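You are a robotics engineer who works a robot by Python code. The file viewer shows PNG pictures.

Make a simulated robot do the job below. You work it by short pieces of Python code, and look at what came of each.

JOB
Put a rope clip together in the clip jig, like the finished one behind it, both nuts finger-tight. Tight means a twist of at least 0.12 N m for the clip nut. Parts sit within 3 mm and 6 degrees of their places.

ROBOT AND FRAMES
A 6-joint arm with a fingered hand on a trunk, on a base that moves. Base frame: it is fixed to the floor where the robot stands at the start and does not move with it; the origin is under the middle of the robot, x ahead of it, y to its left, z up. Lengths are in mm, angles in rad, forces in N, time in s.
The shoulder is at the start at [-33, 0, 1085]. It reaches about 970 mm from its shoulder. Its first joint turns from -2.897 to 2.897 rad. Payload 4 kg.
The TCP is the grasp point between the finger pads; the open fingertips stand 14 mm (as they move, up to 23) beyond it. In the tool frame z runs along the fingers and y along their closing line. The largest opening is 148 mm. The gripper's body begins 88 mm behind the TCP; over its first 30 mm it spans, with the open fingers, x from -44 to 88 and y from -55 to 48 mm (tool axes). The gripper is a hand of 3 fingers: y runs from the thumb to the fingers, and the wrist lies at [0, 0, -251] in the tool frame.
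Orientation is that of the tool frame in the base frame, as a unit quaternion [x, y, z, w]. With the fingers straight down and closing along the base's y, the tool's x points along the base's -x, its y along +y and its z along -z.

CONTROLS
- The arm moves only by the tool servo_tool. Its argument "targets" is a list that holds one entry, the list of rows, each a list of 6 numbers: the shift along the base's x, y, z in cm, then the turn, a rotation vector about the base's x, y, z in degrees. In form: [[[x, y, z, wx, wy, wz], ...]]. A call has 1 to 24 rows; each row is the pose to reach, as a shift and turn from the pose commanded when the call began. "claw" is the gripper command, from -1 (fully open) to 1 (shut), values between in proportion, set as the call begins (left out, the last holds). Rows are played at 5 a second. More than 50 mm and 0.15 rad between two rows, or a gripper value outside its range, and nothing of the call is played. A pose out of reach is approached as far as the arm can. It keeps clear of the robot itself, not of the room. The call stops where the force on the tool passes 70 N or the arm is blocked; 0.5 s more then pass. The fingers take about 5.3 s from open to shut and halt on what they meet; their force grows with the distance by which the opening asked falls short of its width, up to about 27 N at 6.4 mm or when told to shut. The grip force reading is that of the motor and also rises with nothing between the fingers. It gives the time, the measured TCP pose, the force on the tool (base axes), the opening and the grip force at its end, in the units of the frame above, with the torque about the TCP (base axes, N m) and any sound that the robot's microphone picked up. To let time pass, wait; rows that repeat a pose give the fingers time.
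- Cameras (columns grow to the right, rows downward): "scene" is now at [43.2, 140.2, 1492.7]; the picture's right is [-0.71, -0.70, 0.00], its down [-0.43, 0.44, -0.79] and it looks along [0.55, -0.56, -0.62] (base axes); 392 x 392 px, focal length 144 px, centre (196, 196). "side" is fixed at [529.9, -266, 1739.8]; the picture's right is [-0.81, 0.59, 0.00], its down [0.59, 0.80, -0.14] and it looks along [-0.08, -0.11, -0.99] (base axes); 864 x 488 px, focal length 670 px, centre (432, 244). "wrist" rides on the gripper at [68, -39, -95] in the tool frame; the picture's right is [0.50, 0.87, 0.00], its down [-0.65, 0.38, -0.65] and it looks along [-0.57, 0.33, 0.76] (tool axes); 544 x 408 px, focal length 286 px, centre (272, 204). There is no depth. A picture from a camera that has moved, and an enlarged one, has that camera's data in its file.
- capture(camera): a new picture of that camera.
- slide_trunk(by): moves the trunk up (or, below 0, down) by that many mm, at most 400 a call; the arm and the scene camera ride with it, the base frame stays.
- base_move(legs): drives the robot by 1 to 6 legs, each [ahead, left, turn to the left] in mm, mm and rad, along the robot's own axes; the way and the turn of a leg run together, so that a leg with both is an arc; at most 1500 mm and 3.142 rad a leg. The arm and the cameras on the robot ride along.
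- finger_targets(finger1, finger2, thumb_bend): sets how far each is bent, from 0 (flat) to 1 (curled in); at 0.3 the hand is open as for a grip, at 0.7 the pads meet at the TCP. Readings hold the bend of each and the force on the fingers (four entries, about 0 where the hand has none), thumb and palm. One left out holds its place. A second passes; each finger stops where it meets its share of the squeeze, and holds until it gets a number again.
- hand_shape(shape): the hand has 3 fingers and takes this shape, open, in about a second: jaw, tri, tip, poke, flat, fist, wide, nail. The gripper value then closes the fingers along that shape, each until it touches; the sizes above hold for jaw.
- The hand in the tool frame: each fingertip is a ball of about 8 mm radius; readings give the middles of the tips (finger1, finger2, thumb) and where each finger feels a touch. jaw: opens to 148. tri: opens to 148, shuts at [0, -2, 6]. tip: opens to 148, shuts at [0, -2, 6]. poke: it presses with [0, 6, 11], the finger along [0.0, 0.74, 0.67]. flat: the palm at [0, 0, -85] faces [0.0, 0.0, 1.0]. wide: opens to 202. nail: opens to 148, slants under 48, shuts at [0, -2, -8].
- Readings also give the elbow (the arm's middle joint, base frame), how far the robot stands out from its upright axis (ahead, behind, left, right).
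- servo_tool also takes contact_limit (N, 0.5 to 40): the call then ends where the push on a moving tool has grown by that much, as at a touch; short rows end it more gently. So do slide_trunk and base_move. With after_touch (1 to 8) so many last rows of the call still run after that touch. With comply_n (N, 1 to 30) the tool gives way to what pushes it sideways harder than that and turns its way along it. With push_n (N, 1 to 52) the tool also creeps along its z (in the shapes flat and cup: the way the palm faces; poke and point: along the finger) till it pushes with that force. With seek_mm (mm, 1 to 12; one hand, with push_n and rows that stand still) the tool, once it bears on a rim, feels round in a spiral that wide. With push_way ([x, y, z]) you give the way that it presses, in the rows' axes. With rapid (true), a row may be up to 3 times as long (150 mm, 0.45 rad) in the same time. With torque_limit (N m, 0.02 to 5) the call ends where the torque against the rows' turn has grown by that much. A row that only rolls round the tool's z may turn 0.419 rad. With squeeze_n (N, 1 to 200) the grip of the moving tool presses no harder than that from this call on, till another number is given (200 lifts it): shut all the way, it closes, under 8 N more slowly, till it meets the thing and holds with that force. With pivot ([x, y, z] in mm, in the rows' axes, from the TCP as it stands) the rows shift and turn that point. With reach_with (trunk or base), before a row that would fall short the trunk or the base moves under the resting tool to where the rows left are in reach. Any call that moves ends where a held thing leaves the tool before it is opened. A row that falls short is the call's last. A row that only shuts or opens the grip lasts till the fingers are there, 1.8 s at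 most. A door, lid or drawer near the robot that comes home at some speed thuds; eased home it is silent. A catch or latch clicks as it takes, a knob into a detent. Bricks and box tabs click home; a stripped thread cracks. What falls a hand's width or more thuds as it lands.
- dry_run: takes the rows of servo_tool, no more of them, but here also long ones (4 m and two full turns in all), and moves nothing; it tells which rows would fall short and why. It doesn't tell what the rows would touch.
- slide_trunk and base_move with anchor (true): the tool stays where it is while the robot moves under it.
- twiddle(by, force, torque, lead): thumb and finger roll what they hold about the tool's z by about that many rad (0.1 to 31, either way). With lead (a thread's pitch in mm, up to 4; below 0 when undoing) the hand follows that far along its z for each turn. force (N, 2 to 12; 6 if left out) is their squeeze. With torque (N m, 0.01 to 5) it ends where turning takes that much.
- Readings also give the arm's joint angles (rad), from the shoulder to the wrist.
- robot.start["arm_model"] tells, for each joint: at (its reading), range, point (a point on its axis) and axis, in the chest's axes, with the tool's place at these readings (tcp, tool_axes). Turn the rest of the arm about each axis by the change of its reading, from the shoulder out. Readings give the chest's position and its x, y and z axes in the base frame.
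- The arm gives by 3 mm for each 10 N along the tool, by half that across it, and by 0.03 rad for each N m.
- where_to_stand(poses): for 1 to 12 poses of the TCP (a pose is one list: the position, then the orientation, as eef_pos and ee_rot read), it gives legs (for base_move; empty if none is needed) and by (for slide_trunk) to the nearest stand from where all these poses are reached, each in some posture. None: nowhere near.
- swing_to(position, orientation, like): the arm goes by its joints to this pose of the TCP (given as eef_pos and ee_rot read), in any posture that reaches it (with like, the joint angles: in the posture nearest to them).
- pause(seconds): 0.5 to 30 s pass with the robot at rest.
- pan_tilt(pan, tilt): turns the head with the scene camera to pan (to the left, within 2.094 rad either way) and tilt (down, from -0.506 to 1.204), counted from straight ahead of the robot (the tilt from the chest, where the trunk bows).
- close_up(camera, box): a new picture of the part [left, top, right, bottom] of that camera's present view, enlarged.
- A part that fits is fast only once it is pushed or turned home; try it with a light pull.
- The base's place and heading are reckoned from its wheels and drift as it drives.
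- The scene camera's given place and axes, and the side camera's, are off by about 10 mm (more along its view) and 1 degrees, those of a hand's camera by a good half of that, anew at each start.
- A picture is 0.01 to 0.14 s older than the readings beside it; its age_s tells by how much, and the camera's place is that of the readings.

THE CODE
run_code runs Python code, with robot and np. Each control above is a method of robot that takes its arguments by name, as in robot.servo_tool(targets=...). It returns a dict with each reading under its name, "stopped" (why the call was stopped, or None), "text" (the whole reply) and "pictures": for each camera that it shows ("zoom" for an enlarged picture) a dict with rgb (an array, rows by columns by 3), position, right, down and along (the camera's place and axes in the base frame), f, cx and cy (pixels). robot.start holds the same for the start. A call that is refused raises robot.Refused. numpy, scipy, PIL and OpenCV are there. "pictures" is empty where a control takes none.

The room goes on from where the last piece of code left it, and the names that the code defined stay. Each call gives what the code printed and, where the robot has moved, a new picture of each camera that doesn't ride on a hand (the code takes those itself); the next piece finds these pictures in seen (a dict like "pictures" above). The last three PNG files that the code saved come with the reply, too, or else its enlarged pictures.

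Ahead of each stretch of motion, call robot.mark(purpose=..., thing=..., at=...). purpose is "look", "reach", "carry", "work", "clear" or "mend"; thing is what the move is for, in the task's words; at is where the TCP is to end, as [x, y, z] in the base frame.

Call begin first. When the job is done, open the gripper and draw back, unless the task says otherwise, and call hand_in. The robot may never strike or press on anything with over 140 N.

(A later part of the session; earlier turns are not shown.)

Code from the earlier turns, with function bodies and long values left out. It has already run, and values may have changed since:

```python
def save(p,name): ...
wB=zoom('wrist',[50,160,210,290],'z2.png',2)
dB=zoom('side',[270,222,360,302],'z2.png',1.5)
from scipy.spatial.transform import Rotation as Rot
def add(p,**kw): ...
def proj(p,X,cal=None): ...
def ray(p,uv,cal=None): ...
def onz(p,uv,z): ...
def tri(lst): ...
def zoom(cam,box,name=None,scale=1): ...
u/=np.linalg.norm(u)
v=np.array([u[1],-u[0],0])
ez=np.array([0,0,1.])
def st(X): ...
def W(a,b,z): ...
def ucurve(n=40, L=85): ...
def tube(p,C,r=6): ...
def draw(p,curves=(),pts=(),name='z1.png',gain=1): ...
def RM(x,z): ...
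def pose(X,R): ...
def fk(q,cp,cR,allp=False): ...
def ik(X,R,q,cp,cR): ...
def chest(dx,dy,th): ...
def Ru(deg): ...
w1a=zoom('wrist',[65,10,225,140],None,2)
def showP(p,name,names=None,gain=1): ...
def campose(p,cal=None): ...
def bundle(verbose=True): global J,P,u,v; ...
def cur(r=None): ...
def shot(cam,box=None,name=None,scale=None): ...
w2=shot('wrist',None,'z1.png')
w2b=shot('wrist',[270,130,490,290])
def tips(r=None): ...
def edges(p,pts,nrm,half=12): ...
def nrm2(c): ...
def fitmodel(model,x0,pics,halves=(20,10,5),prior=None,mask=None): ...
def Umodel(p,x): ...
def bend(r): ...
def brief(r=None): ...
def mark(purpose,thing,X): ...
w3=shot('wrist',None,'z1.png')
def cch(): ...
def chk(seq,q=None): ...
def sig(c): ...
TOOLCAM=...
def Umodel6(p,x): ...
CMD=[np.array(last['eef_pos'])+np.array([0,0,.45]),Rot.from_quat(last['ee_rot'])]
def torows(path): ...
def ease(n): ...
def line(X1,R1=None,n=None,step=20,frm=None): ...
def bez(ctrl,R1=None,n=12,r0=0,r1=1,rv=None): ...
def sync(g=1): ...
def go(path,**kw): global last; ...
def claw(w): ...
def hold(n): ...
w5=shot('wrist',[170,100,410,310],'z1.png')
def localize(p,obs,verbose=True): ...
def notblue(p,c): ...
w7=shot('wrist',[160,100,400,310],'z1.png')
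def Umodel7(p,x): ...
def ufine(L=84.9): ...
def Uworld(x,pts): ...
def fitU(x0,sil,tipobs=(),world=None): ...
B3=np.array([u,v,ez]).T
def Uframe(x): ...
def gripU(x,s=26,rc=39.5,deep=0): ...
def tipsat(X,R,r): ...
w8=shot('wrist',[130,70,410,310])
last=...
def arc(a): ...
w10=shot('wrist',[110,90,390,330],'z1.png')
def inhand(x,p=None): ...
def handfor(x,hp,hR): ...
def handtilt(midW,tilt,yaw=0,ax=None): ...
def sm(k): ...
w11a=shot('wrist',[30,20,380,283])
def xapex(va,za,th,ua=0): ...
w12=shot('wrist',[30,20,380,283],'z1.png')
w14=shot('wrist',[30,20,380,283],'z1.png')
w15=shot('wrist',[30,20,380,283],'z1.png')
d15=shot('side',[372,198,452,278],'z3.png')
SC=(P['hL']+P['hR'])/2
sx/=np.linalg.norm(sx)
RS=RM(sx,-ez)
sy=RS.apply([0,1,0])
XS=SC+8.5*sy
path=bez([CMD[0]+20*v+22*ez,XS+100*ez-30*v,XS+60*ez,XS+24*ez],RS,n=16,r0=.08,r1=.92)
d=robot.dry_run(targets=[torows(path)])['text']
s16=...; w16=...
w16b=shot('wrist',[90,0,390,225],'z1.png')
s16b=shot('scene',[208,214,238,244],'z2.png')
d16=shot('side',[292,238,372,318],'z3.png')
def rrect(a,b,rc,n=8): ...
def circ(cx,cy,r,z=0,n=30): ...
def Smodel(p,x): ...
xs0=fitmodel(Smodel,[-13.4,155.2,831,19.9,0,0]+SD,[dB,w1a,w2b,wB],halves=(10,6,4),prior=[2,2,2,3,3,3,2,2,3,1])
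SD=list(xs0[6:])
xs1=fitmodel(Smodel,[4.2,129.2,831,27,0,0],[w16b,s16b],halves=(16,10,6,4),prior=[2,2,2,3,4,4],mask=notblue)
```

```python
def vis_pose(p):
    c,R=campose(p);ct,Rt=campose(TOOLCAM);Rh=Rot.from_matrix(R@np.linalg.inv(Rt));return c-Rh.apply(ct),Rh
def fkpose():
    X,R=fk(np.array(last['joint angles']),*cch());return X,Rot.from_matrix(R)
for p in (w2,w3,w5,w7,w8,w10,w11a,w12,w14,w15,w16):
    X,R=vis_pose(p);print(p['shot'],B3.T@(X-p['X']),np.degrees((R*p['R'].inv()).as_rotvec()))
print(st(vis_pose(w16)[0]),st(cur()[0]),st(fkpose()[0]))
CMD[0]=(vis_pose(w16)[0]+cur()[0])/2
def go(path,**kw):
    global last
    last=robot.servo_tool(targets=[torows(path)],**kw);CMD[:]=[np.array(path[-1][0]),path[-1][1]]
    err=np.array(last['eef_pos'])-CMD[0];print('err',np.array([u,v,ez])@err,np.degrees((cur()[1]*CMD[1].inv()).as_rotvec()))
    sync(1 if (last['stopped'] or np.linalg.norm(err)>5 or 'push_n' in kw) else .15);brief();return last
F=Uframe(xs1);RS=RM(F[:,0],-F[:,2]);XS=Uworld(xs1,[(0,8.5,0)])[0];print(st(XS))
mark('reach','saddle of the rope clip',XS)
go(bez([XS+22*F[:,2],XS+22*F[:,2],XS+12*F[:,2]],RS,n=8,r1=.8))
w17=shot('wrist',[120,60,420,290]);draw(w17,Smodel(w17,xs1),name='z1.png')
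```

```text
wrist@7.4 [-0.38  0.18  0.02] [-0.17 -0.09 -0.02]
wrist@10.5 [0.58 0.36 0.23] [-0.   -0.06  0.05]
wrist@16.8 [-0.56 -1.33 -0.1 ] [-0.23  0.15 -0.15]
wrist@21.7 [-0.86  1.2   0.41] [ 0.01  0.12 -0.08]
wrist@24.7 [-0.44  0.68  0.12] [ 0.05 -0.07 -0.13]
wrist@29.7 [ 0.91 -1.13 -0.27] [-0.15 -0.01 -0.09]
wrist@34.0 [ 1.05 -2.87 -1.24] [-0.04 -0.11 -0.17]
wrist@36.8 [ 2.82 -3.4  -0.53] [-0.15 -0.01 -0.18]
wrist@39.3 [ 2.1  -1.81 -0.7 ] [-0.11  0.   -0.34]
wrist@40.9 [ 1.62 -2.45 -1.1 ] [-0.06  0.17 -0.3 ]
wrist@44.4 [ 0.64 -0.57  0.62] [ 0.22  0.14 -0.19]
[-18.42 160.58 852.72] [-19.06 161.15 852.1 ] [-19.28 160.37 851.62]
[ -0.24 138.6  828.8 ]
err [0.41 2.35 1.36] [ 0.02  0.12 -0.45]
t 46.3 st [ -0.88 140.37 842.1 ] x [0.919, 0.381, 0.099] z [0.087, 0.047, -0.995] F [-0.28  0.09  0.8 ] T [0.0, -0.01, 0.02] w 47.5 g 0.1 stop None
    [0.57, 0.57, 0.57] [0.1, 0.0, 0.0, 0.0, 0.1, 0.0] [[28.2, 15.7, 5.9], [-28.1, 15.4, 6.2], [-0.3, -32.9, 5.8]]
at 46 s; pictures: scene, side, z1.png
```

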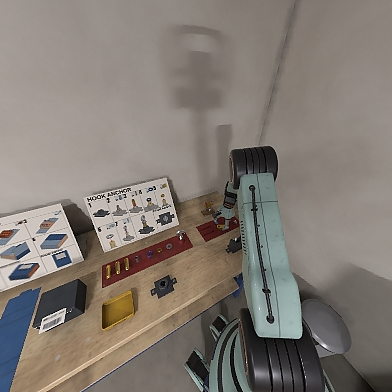

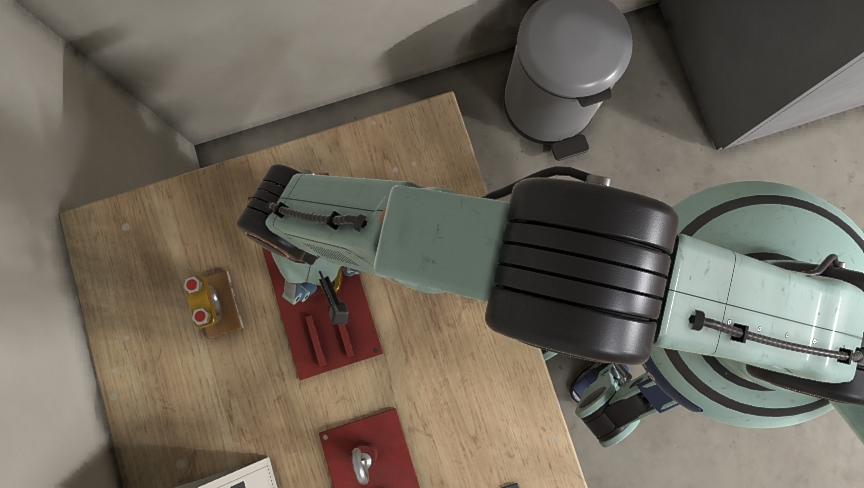

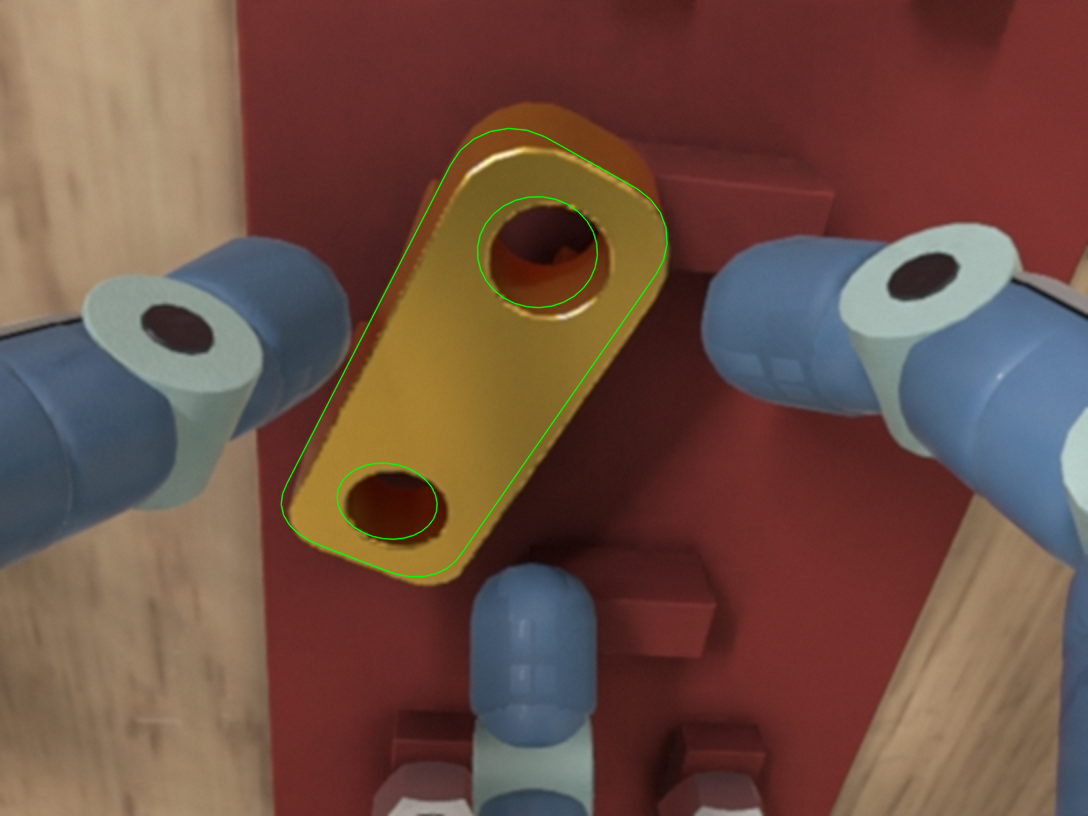

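```python
def rel(p,pose=None):
    X,R=pose or CMD;q=dict(p);q['shot']=None
    q['position']=X+R.apply(TOOLCAM['position'])
    for k in('right','down','along'): q[k]=R.apply(TOOLCAM[k])
    return q
SD=[32.7,12.85,9,6.9]
q=rel(w17);xs2=fitmodel(Smodel,xs1,[q],halves=(20,14,8,4),prior=[2,2,1,2,.5,.5],mask=notblue);draw(q,Smodel(q,xs2),name='z1.png')
F=Uframe(xs2);RS=RM(F[:,0],-F[:,2]);XS=Uworld(xs2,[(0,8.5,-.3)])[0];print(st(XS))
if np.linalg.norm(xs2[:3]-xs1[:3])<3:
    go(line(XS,RS,n=5),contact_limit=4,squeeze_n=12)
    if not last['stopped']:
        last=robot.finger_targets(finger1=0.65,finger2=0.65,thumb_bend=0.62);brief()
w18=shot('wrist',[120,60,420,290],'z2.png');s18=shot('scene',[208,214,238,244],'z3.png')
```

```text
fit [  2.24 130.85 828.62  21.8    0.62  -5.28] median res 0.5230347547674421
[ -0.89 138.76 828.41]
err [1.37 1.58 3.19] [ 0.46 -0.29 -0.11]
t 48.1 st [  0.48 140.34 831.6 ] x [0.923, 0.371, 0.101] z [0.09, 0.047, -0.995] F [-0.16 -0.16  1.6 ] T [0.0, -0.03, 0.02] w 48.2 g 0.0 stop stopped in row 5: the force on the tool changed by as much as was asked; the commanded pose now lies on the row's line, as far along as the tool got
    [0.57, 0.57, 0.57] [0.8, 0.4, 0.0, 0.1, 0.0, 0.0] [[28.2, 15.7, 5.9], [-28.1, 15.4, 6.2], [-0.3, -32.9, 5.8]]
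    touch: [[25.0, 19.7, 15.3], [-35.1, 19.8, 9.4], -]
    stopped in row 5: the force on the tool changed by as much as was asked; the commanded pose now lies on the row's line, as far along as the tool got
at 48 s; pictures: scene, side, z1.png, z2.png, z3.png
```

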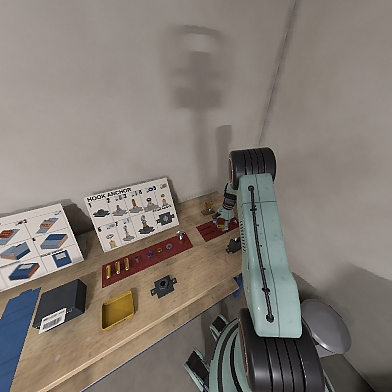

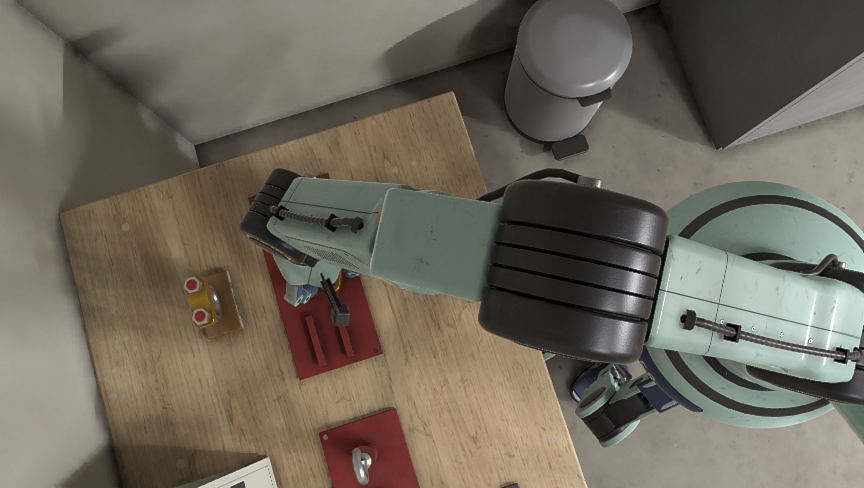

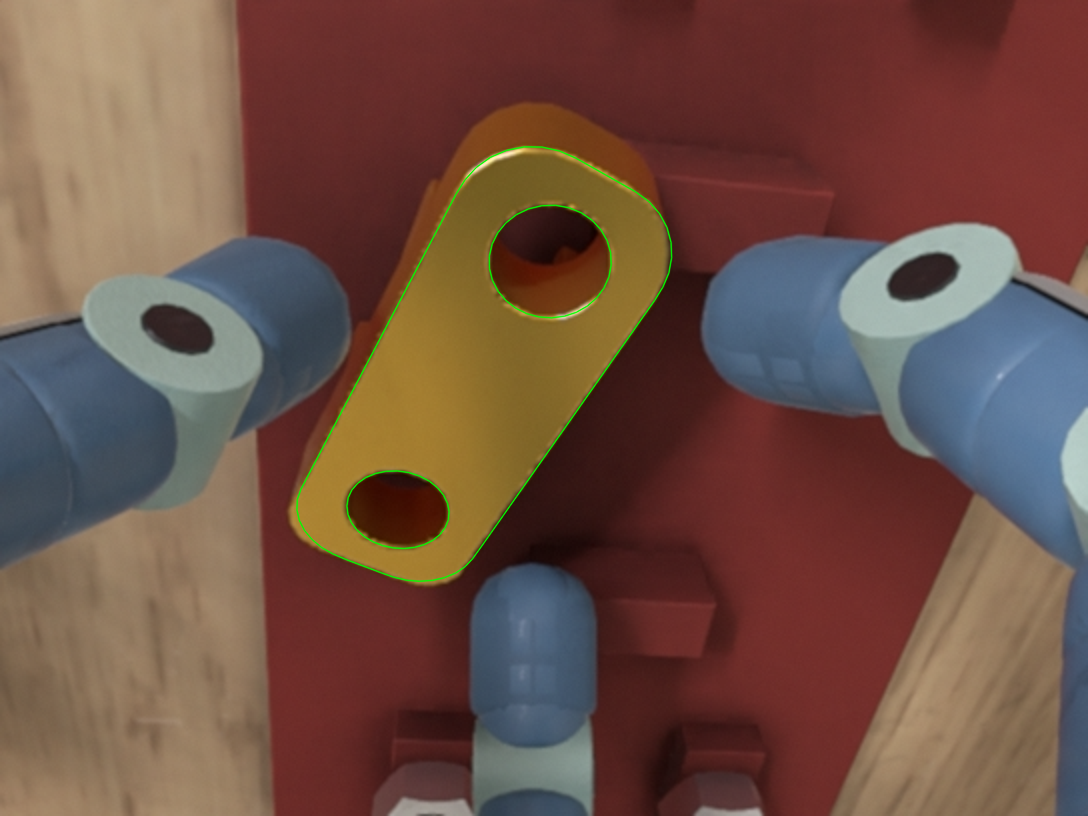

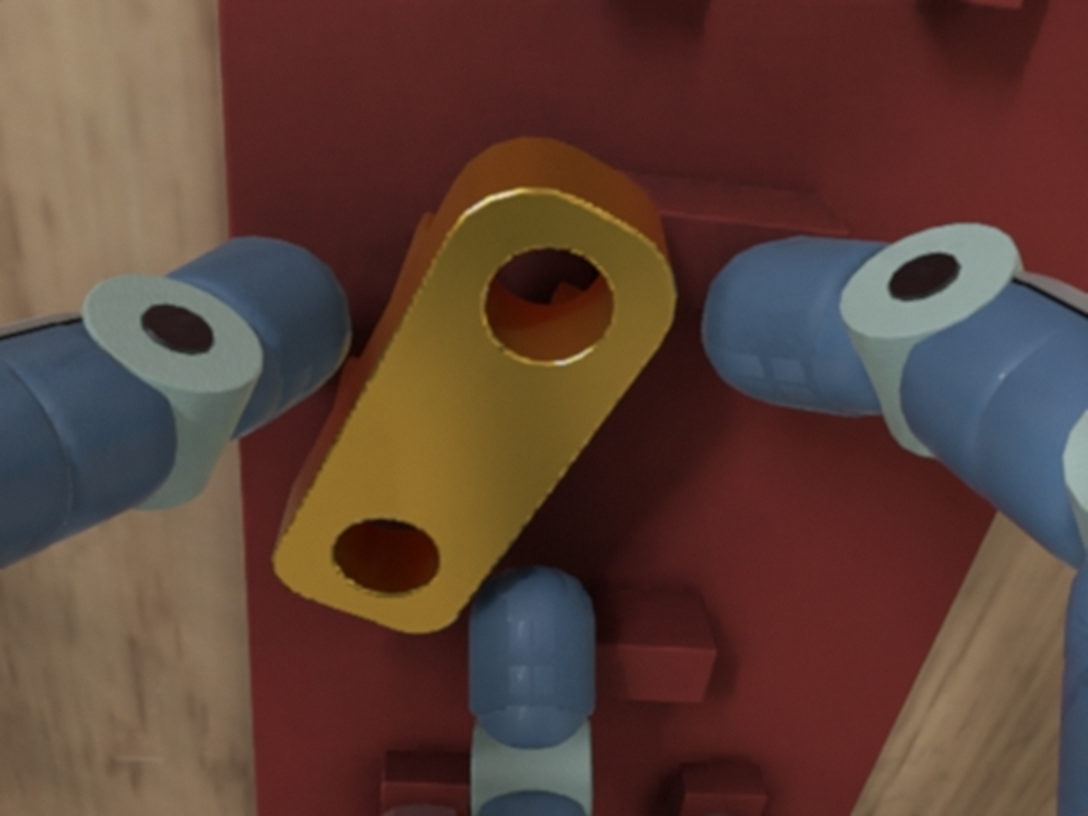

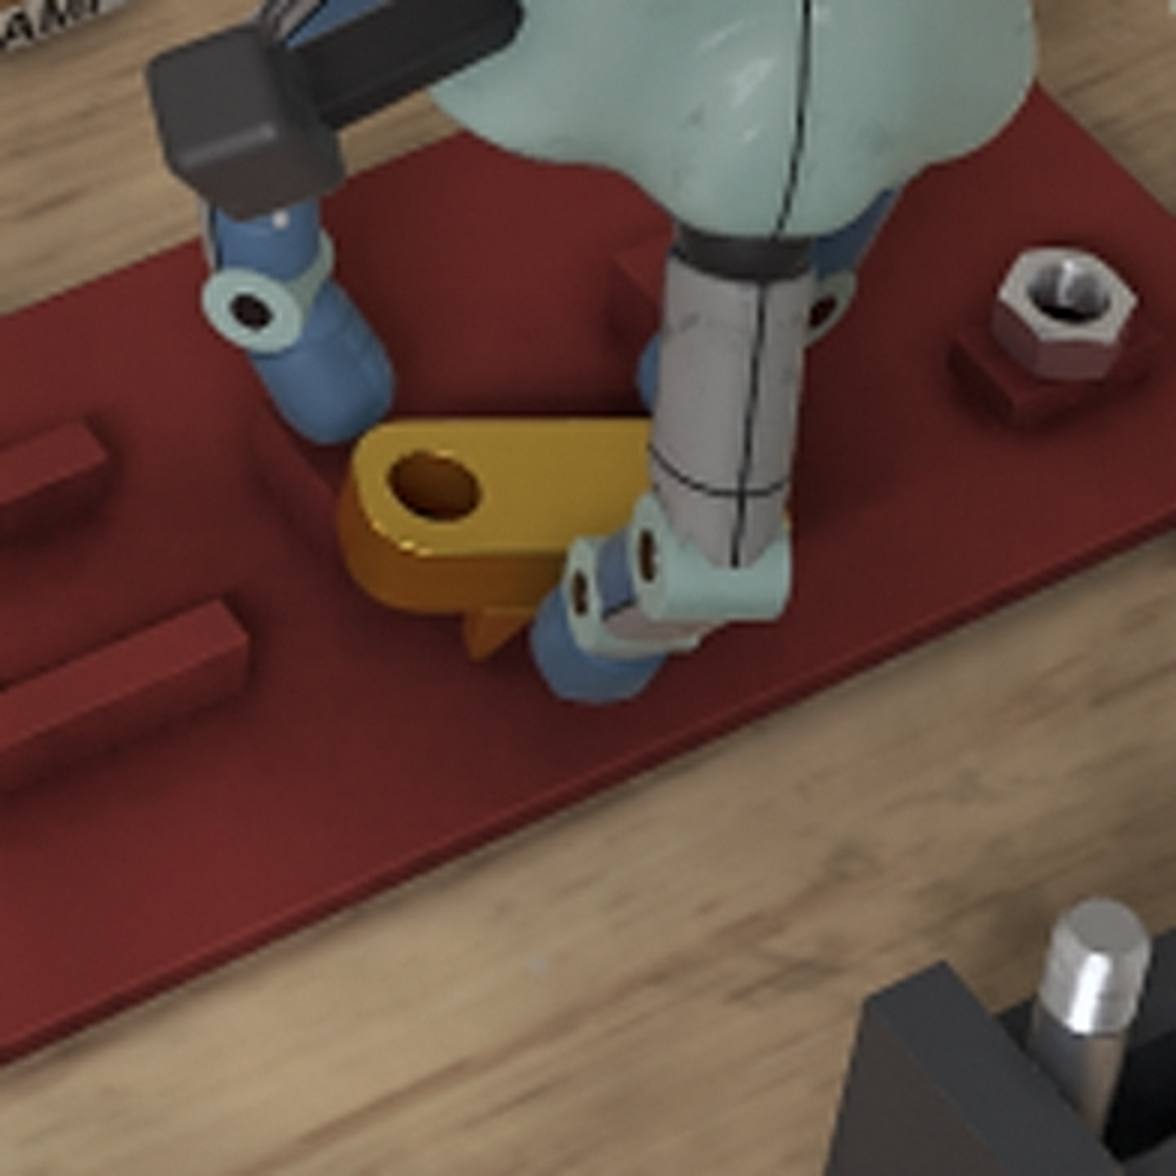

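```python
q=rel(w18);xs3=fitmodel(Smodel,xs2+np.array([1,1,1,0,0,0]),[q],halves=(24,14,8,4),prior=[2,2,2,2,.5,.5],mask=notblue)
print('saddle in tool',CMD[1].inv().apply(W(*xs3[:3])-CMD[0]))
XS=Uworld(xs3,[(0,8.0,.3)])[0];print(B3.T@(XS-CMD[0]))
if np.linalg.norm(XS-CMD[0])<3.5:
    go(line(XS,n=3),claw=claw(41),squeeze_n=12)
    last=robot.finger_targets(finger1=0.645,finger2=0.645,thumb_bend=0.62);brief()
w19=shot('wrist',[120,60,420,290],'z2.png');s19=shot('scene',[208,214,238,244],'z3.png')
```

```text
fit [  2.58 132.13 828.2   22.05   0.51  -5.24] median res 0.5642683837036697
saddle in tool [-1.44 -8.43  3.19]
[-0.92 -0.81 -3.03]
err [-1.13  0.33  0.83] [-0.2   0.16 -0.  ]
t 49.4 st [ -1.58 139.86 829.4 ] x [0.924, 0.371, 0.097] z [0.086, 0.045, -0.995] F [-0.09  0.03  2.5 ] T [0.01, 0.01, -0.01] w 36.9 g 1.3 stop None
    [0.62, 0.62, 0.6] [1.7, 0.8, 0.1, 0.0, 1.1, 0.1] [[20.4, 11.5, 4.4], [-20.3, 13.4, 5.2], [-1.0, -26.3, 6.2]]
    touch: [[23.0, 7.6, 7.5], [-20.8, 6.0, 5.0], [0.1, -19.8, 5.2]]
t 50.4 st [ -1.99 140.21 829.4 ] x [0.923, 0.372, 0.1] z [0.088, 0.049, -0.995] F [-1.46  1.33  3.5 ] T [0.05, -0.09, -0.02] w 25.8 g 10.3 stop None
    [0.63, 0.63, 0.62] [8.0, 4.0, 0.1, 0.0, 7.2, 0.0] [[17.1, 10.9, 6.9], [-17.3, 9.8, 6.6], [0.0, -26.1, 8.0]]
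    mean force: [0.4, -1.25, 3.16]
    touch: [[19.7, 7.8, 8.8], [-16.9, 4.8, 6.4], [0.4, -20.8, 7.7]]
at 50 s; pictures: scene, side, z2.png, z3.png
```

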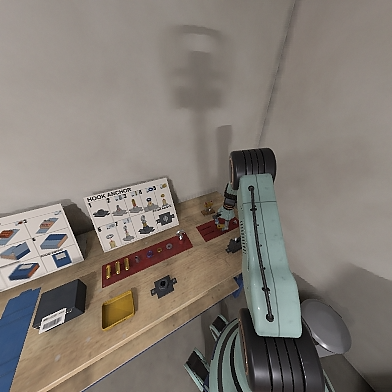

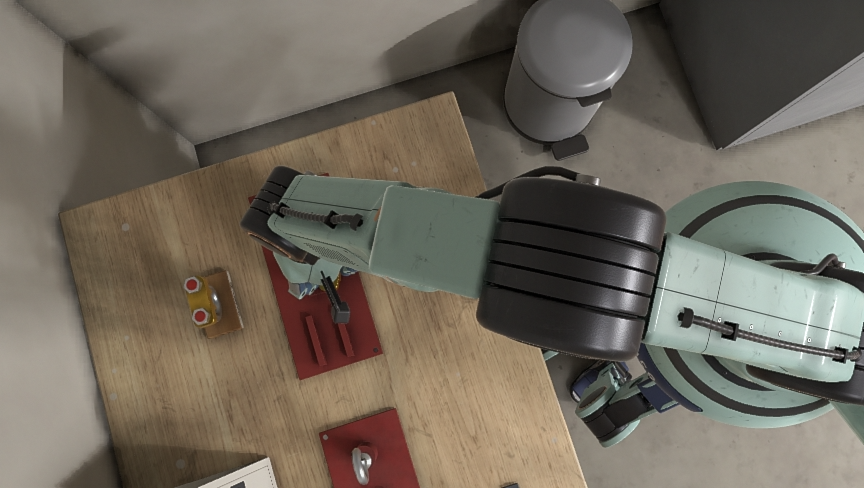

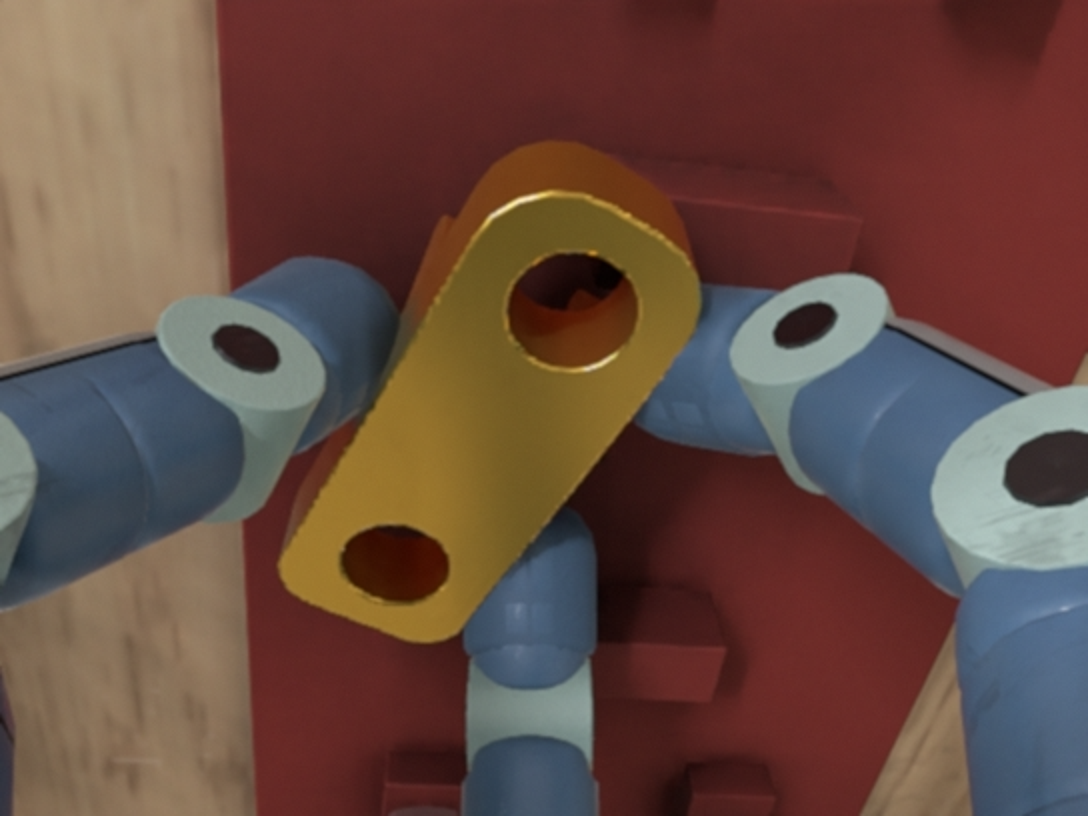

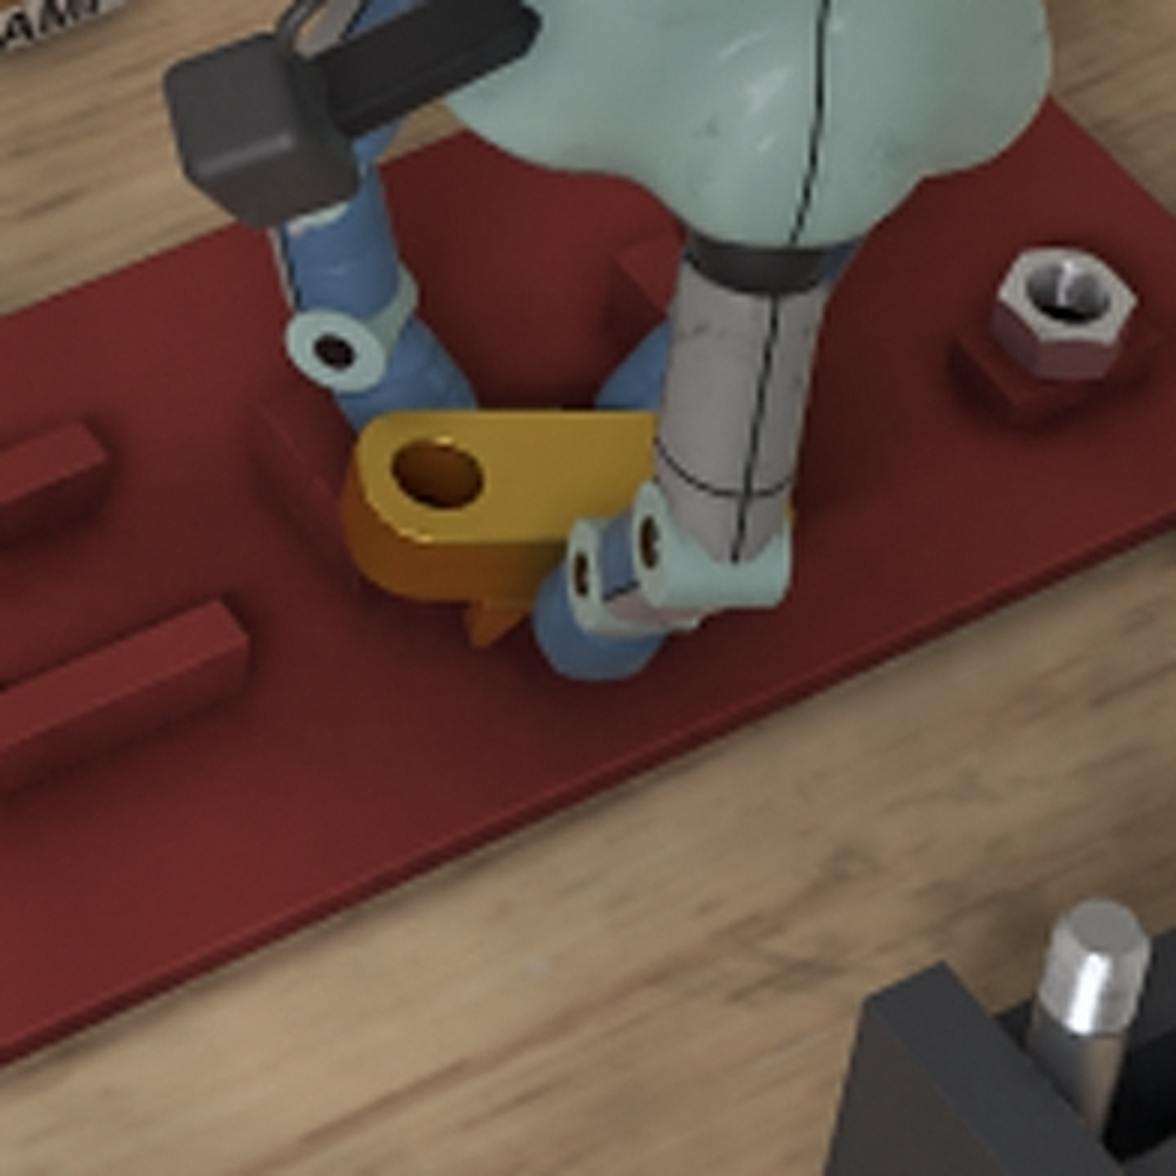

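```python
q=rel(w19);xs4=fitmodel(Smodel,xs3,[q],halves=(24,14,8,4),prior=[2,2,2,2,3,2]);hp,hR=inhand(xs4);print(hp)
X1,R1=handfor([1.0,0,921,0,0,0],hp,hR);print(st(X1))
mark('carry','saddle onto the U-bolt',X1-42*ez)
path=bez([CMD[0]+70*ez,CMD[0]+110*ez-20*v,X1+18*ez+15*v,X1],R1,n=16,r0=.15,r1=.9);chk(path[1::2])
go(path)
w20=shot('wrist',[120,20,420,290]);s20=shot('scene',[220,220,256,256])
showP(w20,'z1.png',gain=1.3);showP(s20,'z2.png')
```

```text
fit [  2.31 133.09 827.77  23.6   -0.5   -4.54] median res 0.5822092406457431
[ 0.21 -7.13  0.88]
[  0.99   7.12 921.99]
   [ -0.61 138.61 850.92] [ 0.85  0.62  0.    1.7   0.33  0.75 -0.4 ] 0.0 wrist-trunk 552 OK
   [ -0.57 133.07 877.9 ] [ 0.86  0.57  0.    1.71  0.31  0.79 -0.41] 0.0 wrist-trunk 547 OK
   [ -0.42 118.85 902.95] [ 0.87  0.5   0.    1.75  0.28  0.82 -0.47] 0.0 wrist-trunk 535 OK
   [ -0.11  94.43 921.1 ] [ 0.9   0.43  0.    1.82  0.27  0.82 -0.57] 0.0 wrist-trunk 513 OK
   [  0.3   63.66 930.24] [ 0.93  0.36  0.    1.91  0.25  0.8  -0.68] 0.0 wrist-trunk 486 OK
   [  0.69  34.73 931.24] [ 0.96  0.31  0.    2.    0.25  0.76 -0.78] 0.0 wrist-trunk 460 OK
   [  0.93  15.28 927.18] [ 0.98  0.29  0.    2.06  0.25  0.72 -0.87] 0.0 wrist-trunk 443 OK
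   [  0.99   7.12 921.99] [ 0.99  0.28  0.    2.09  0.25  0.7  -0.89] 0.0 wrist-trunk 436 OK
err [-0.38 -0.32 -1.29] [-0.1   0.53 -0.23]
t 53.9 st [  0.61   6.79 920.7 ] x [1.0, -0.027, 0.017] z [0.017, 0.007, -1.0] F [ 0.06  0.19 -2.1 ] T [0.01, 0.0, 0.03] w 25.8 g 8.5 stop None
    [0.63, 0.64, 0.62] [4.6, 4.2, 0.0, 0.1, 7.9, 0.0] [[18.8, 9.2, 6.5], [-17.2, 9.3, 5.0], [-0.4, -27.5, 8.2]]
    touch: [[17.2, 3.7, 6.6], [-17.1, 4.2, 6.0], [0.1, -22.3, 7.5]]
z1.png [('Lif', (669, 242)), ('Lin', (493, 127)), ('Lof', (717, 176)), ('Lon', (534, 48)), ('Rif', (506, 477)), ('Rin', (348, 400)), ('Rof', (475, 519)), ('Ron', (322, 449)), ('hL', (1027, 539)), ('hR', (885, 609)), ('mRf', (805, 778)), ('mRn', (561, 680)), ('msR', (805, 766)), ('nf', (827, 738)), ('nn', (704, 685)), ('sR', (400, 398)), ('slRf', (476, 401)), ('slRn', (406, 367)), ('wRn', (366, 347))]
z2.png [('Lif', (397, 608)), ('Lin', (542, 779)), ('Lof', (331, 639)), ('Lon', (476, 813)), ('Rif', (676, 470)), ('Rin', (828, 634)), ('Rof', (739, 440)), ('Ron', (891, 601)), ('bLn', (430, 1081)), ('hR', (188, 68)), ('mRn', (753, 154)), ('nn', (498, 50)), ('sL', (269, 985)), ('sR', (814, 705)), ('slRf', (681, 590)), ('slRn', (754, 666)), ('wRn', (796, 713))]
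at 54 s; pictures: scene, side, z1.png, z2.png
```

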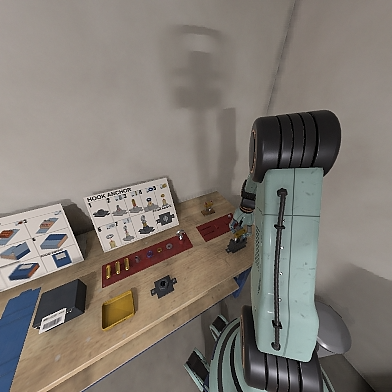

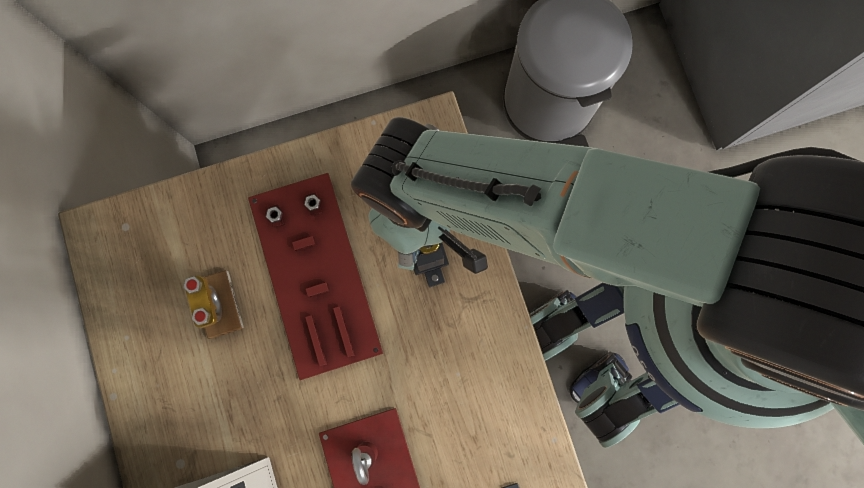

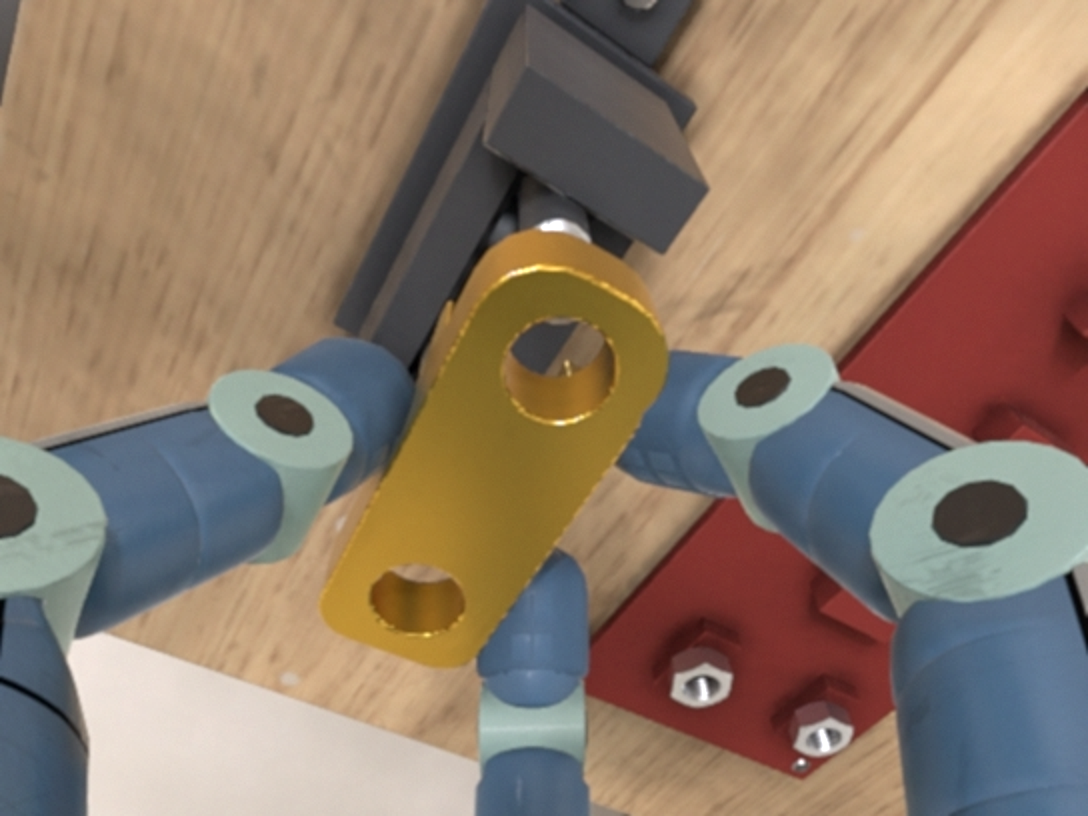

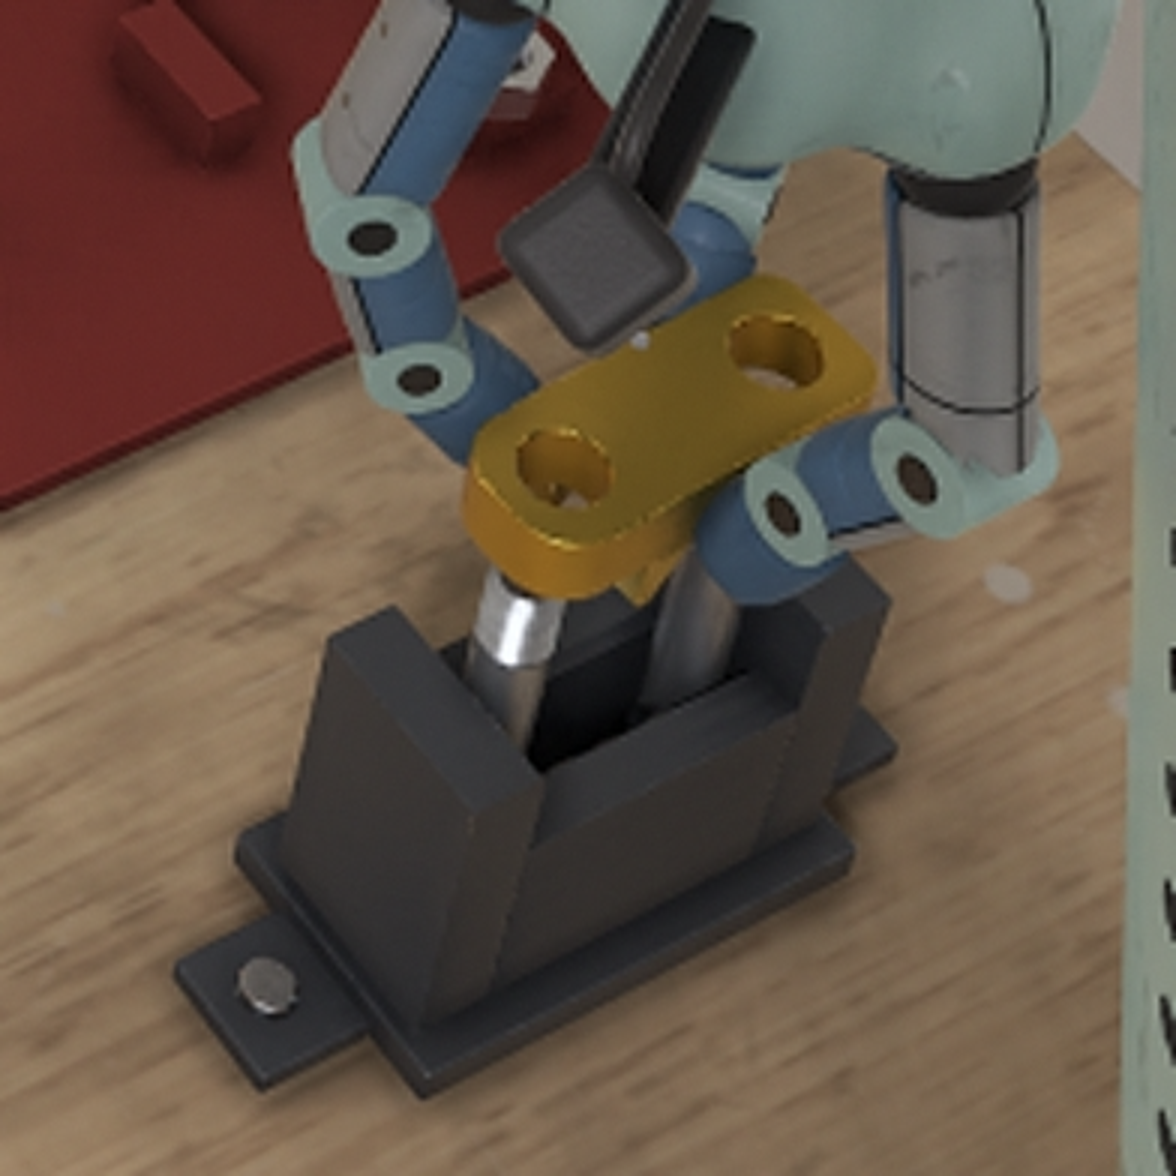

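```python
localize(w20,[(w20,k,uv) for k,uv in dict(Lif=(664,253),Lin=(485,143),Lof=(709,188),Lon=(526,64),mRf=(801,779),msR=(800,766),nf=(823,739),nn=(701,688)).items()])
localize(s20,[(s20,k,uv) for k,uv in dict(Lin=(542,778),Lof=(331,638),Lon=(476,812),Lif=(396,606),Ron=(891,600),sL=(269,985)).items()])
d20=shot('side',[392,218,472,298])
print(st(tri([(w20,(560,370)),(s20,(564,467))])),st(tri([(w20,(417,599)),(s20,(775,351))])),st(vis_pose(w20)[0]),st(CMD[0]))
xs5=fitmodel(Smodel,[2.5,-1.5,921,0,0,0],[w20,s20],halves=(24,14,8,4),prior=[3,3,2,2,3,2],mask=notblue)
TL=np.array([22.05,-.7,889.8]);TR=np.array([-19.75,-.7,890.1])
def legs(p):
    out=[]
    for T in (TL,TR):
        C=np.array([W(T[0]-.7*t/60,T[1]+.5*t/60,T[2]-t) for t in np.linspace(1,35,6)]);out+=tube(p,C)
    return out
for p,n in((w20,'z1.png'),(s20,'z2.png'),(d20,'z3.png')): draw(p,Smodel(p,xs5)+legs(p),name=n)
```

```text
loc [ 0.5  -2.31 -1.69 -0.6   0.82  1.29] [-1.63  0.14  1.1  -1.5  -0.18  0.17  0.47  0.15  0.11  0.11  0.73  0.97  0.01  0.31 -0.33 -0.11]
loc [ 0.02  0.16  0.08 -0.01  0.07  0.19] [-0.24  0.01 -0.24 -0.09  0.07  0.05  0.46  0.95  0.13 -0.15 -0.17 -0.73]
[ 24.98  -3.78 921.75] [-17.62  -1.6  920.93] [  1.25   6.37 919.83] [  0.94   7.07 921.8 ]
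fit [  2.04  -1.71 919.16  -1.44  -0.     1.51] median res 0.9102136680764626
at 54 s; pictures: z1.png, z2.png, z3.png
```

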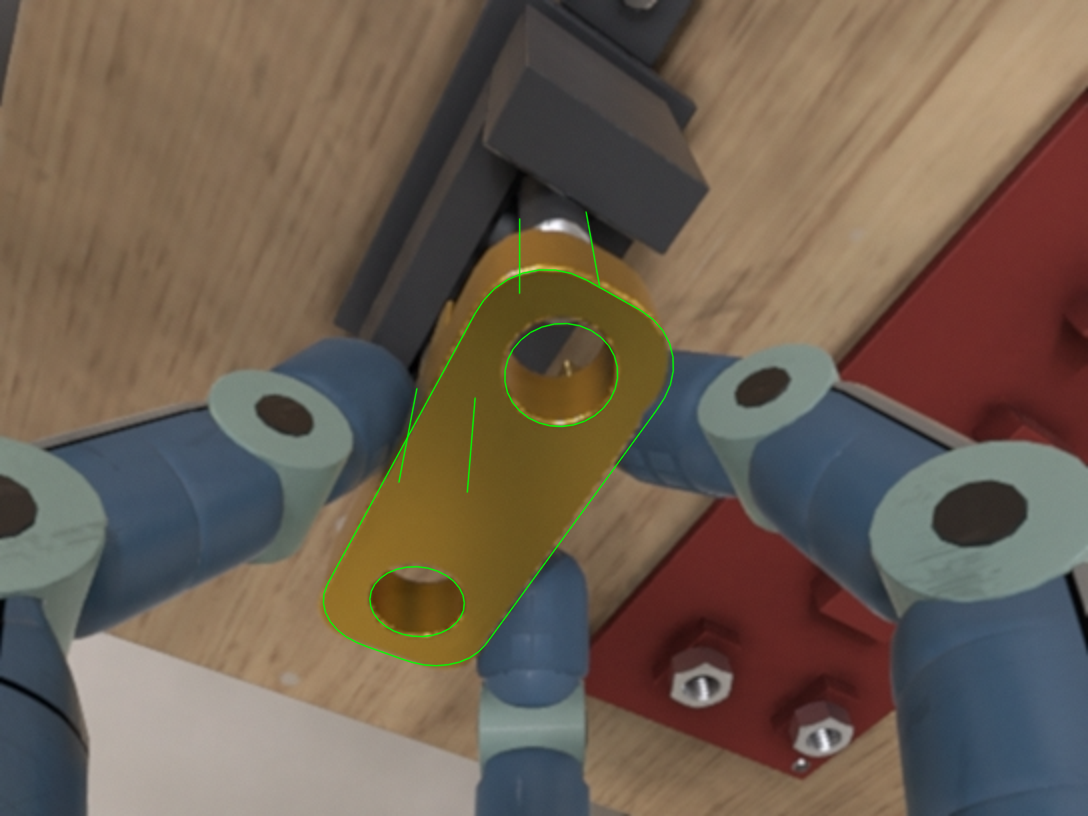

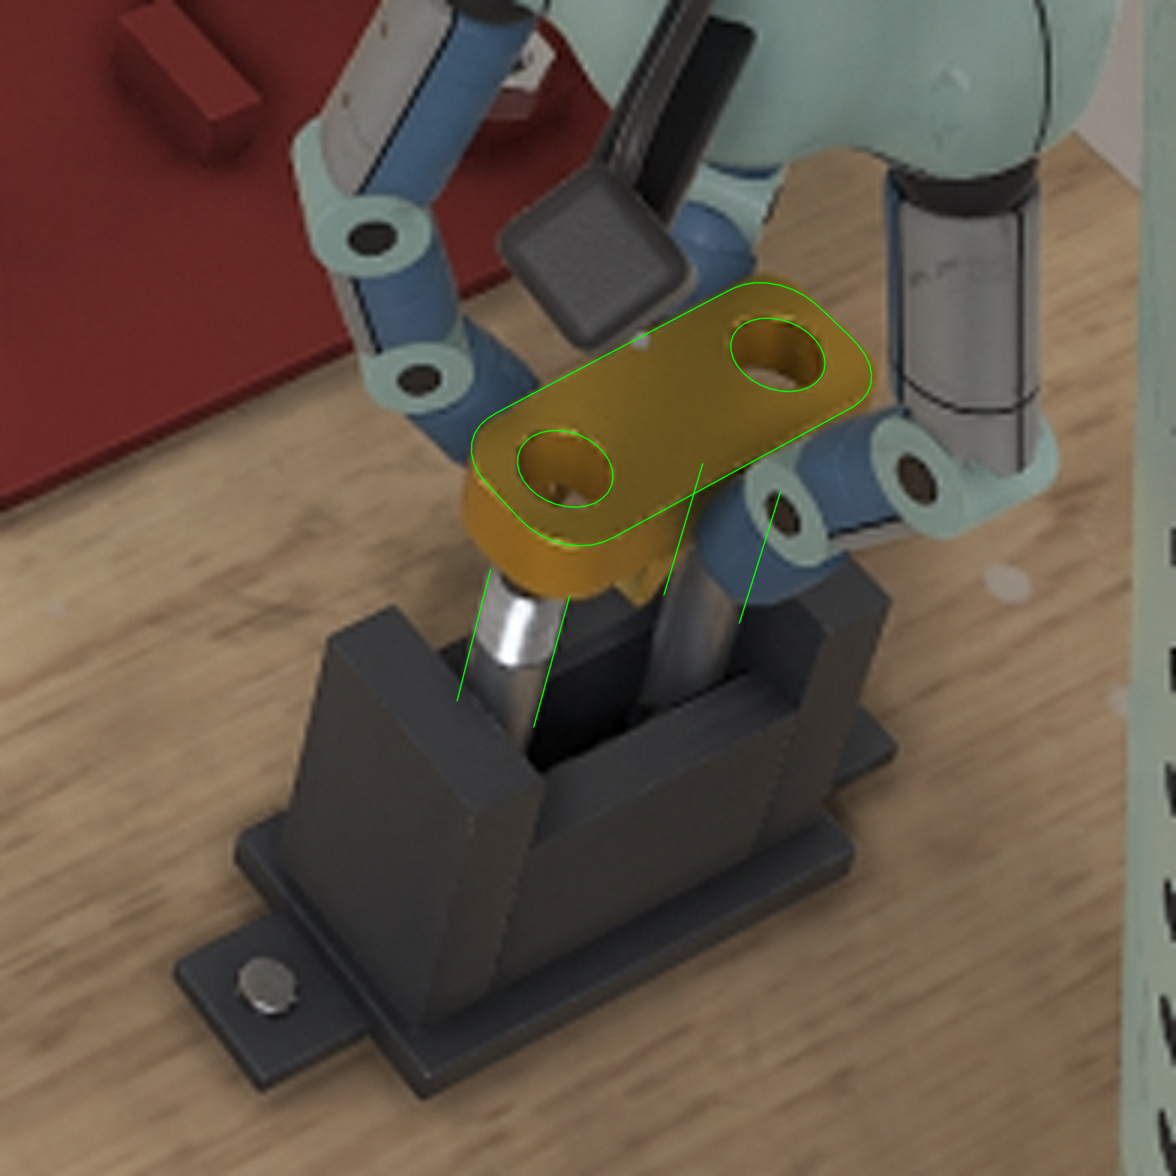

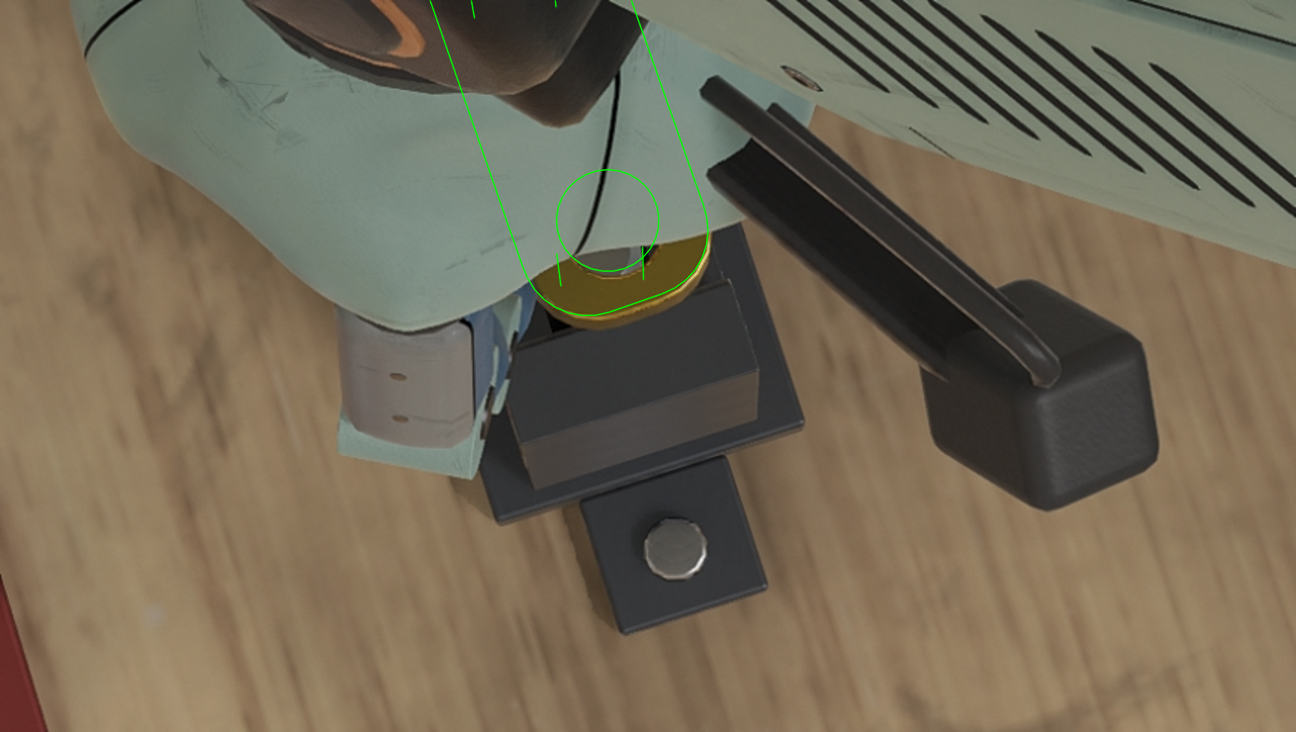

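```python
xs5=np.array([2.5,-1.9,919.7,-1.7,0,.7]);hp,hR=inhand(xs5)
Xa,Ra=handfor([1.15,-.7,908,0,0,0],hp,hR);Xb,_=handfor([.9,-.5,878.2,0,0,0],hp,hR)
path=line(Xa+5*ez,Ra,n=3)+[(Xa+1.5*ez+(Xb-Xa-1.5*ez)*s,Ra) for s in np.r_[np.linspace(0,.93,11),.98,1]]
go(path,contact_limit=3.5)
w21=shot('wrist',[120,20,420,290],'z1.png');s21=shot('scene',[220,220,256,256],'z2.png')
```

```text
err [-1.41  1.47  0.82] [-0.4   0.21  0.27]
t 57.3 st [ -2.36   9.89 881.1 ] x [1.0, -0.005, 0.025] z [0.025, 0.013, -1.0] F [-0.38  0.76  0.4 ] T [0.06, -0.02, 0.01] w 25.7 g 8.9 stop None
    [0.63, 0.64, 0.62] [4.7, 4.3, 0.1, 0.0, 8.1, 0.0] [[18.8, 9.2, 6.5], [-17.2, 9.3, 5.0], [-0.4, -27.5, 8.2]]
    touch: [[16.9, 3.4, 6.5], [-17.0, 3.5, 5.8], [-0.2, -22.0, 8.0]]
at 57 s; pictures: scene, side, z1.png, z2.png
```

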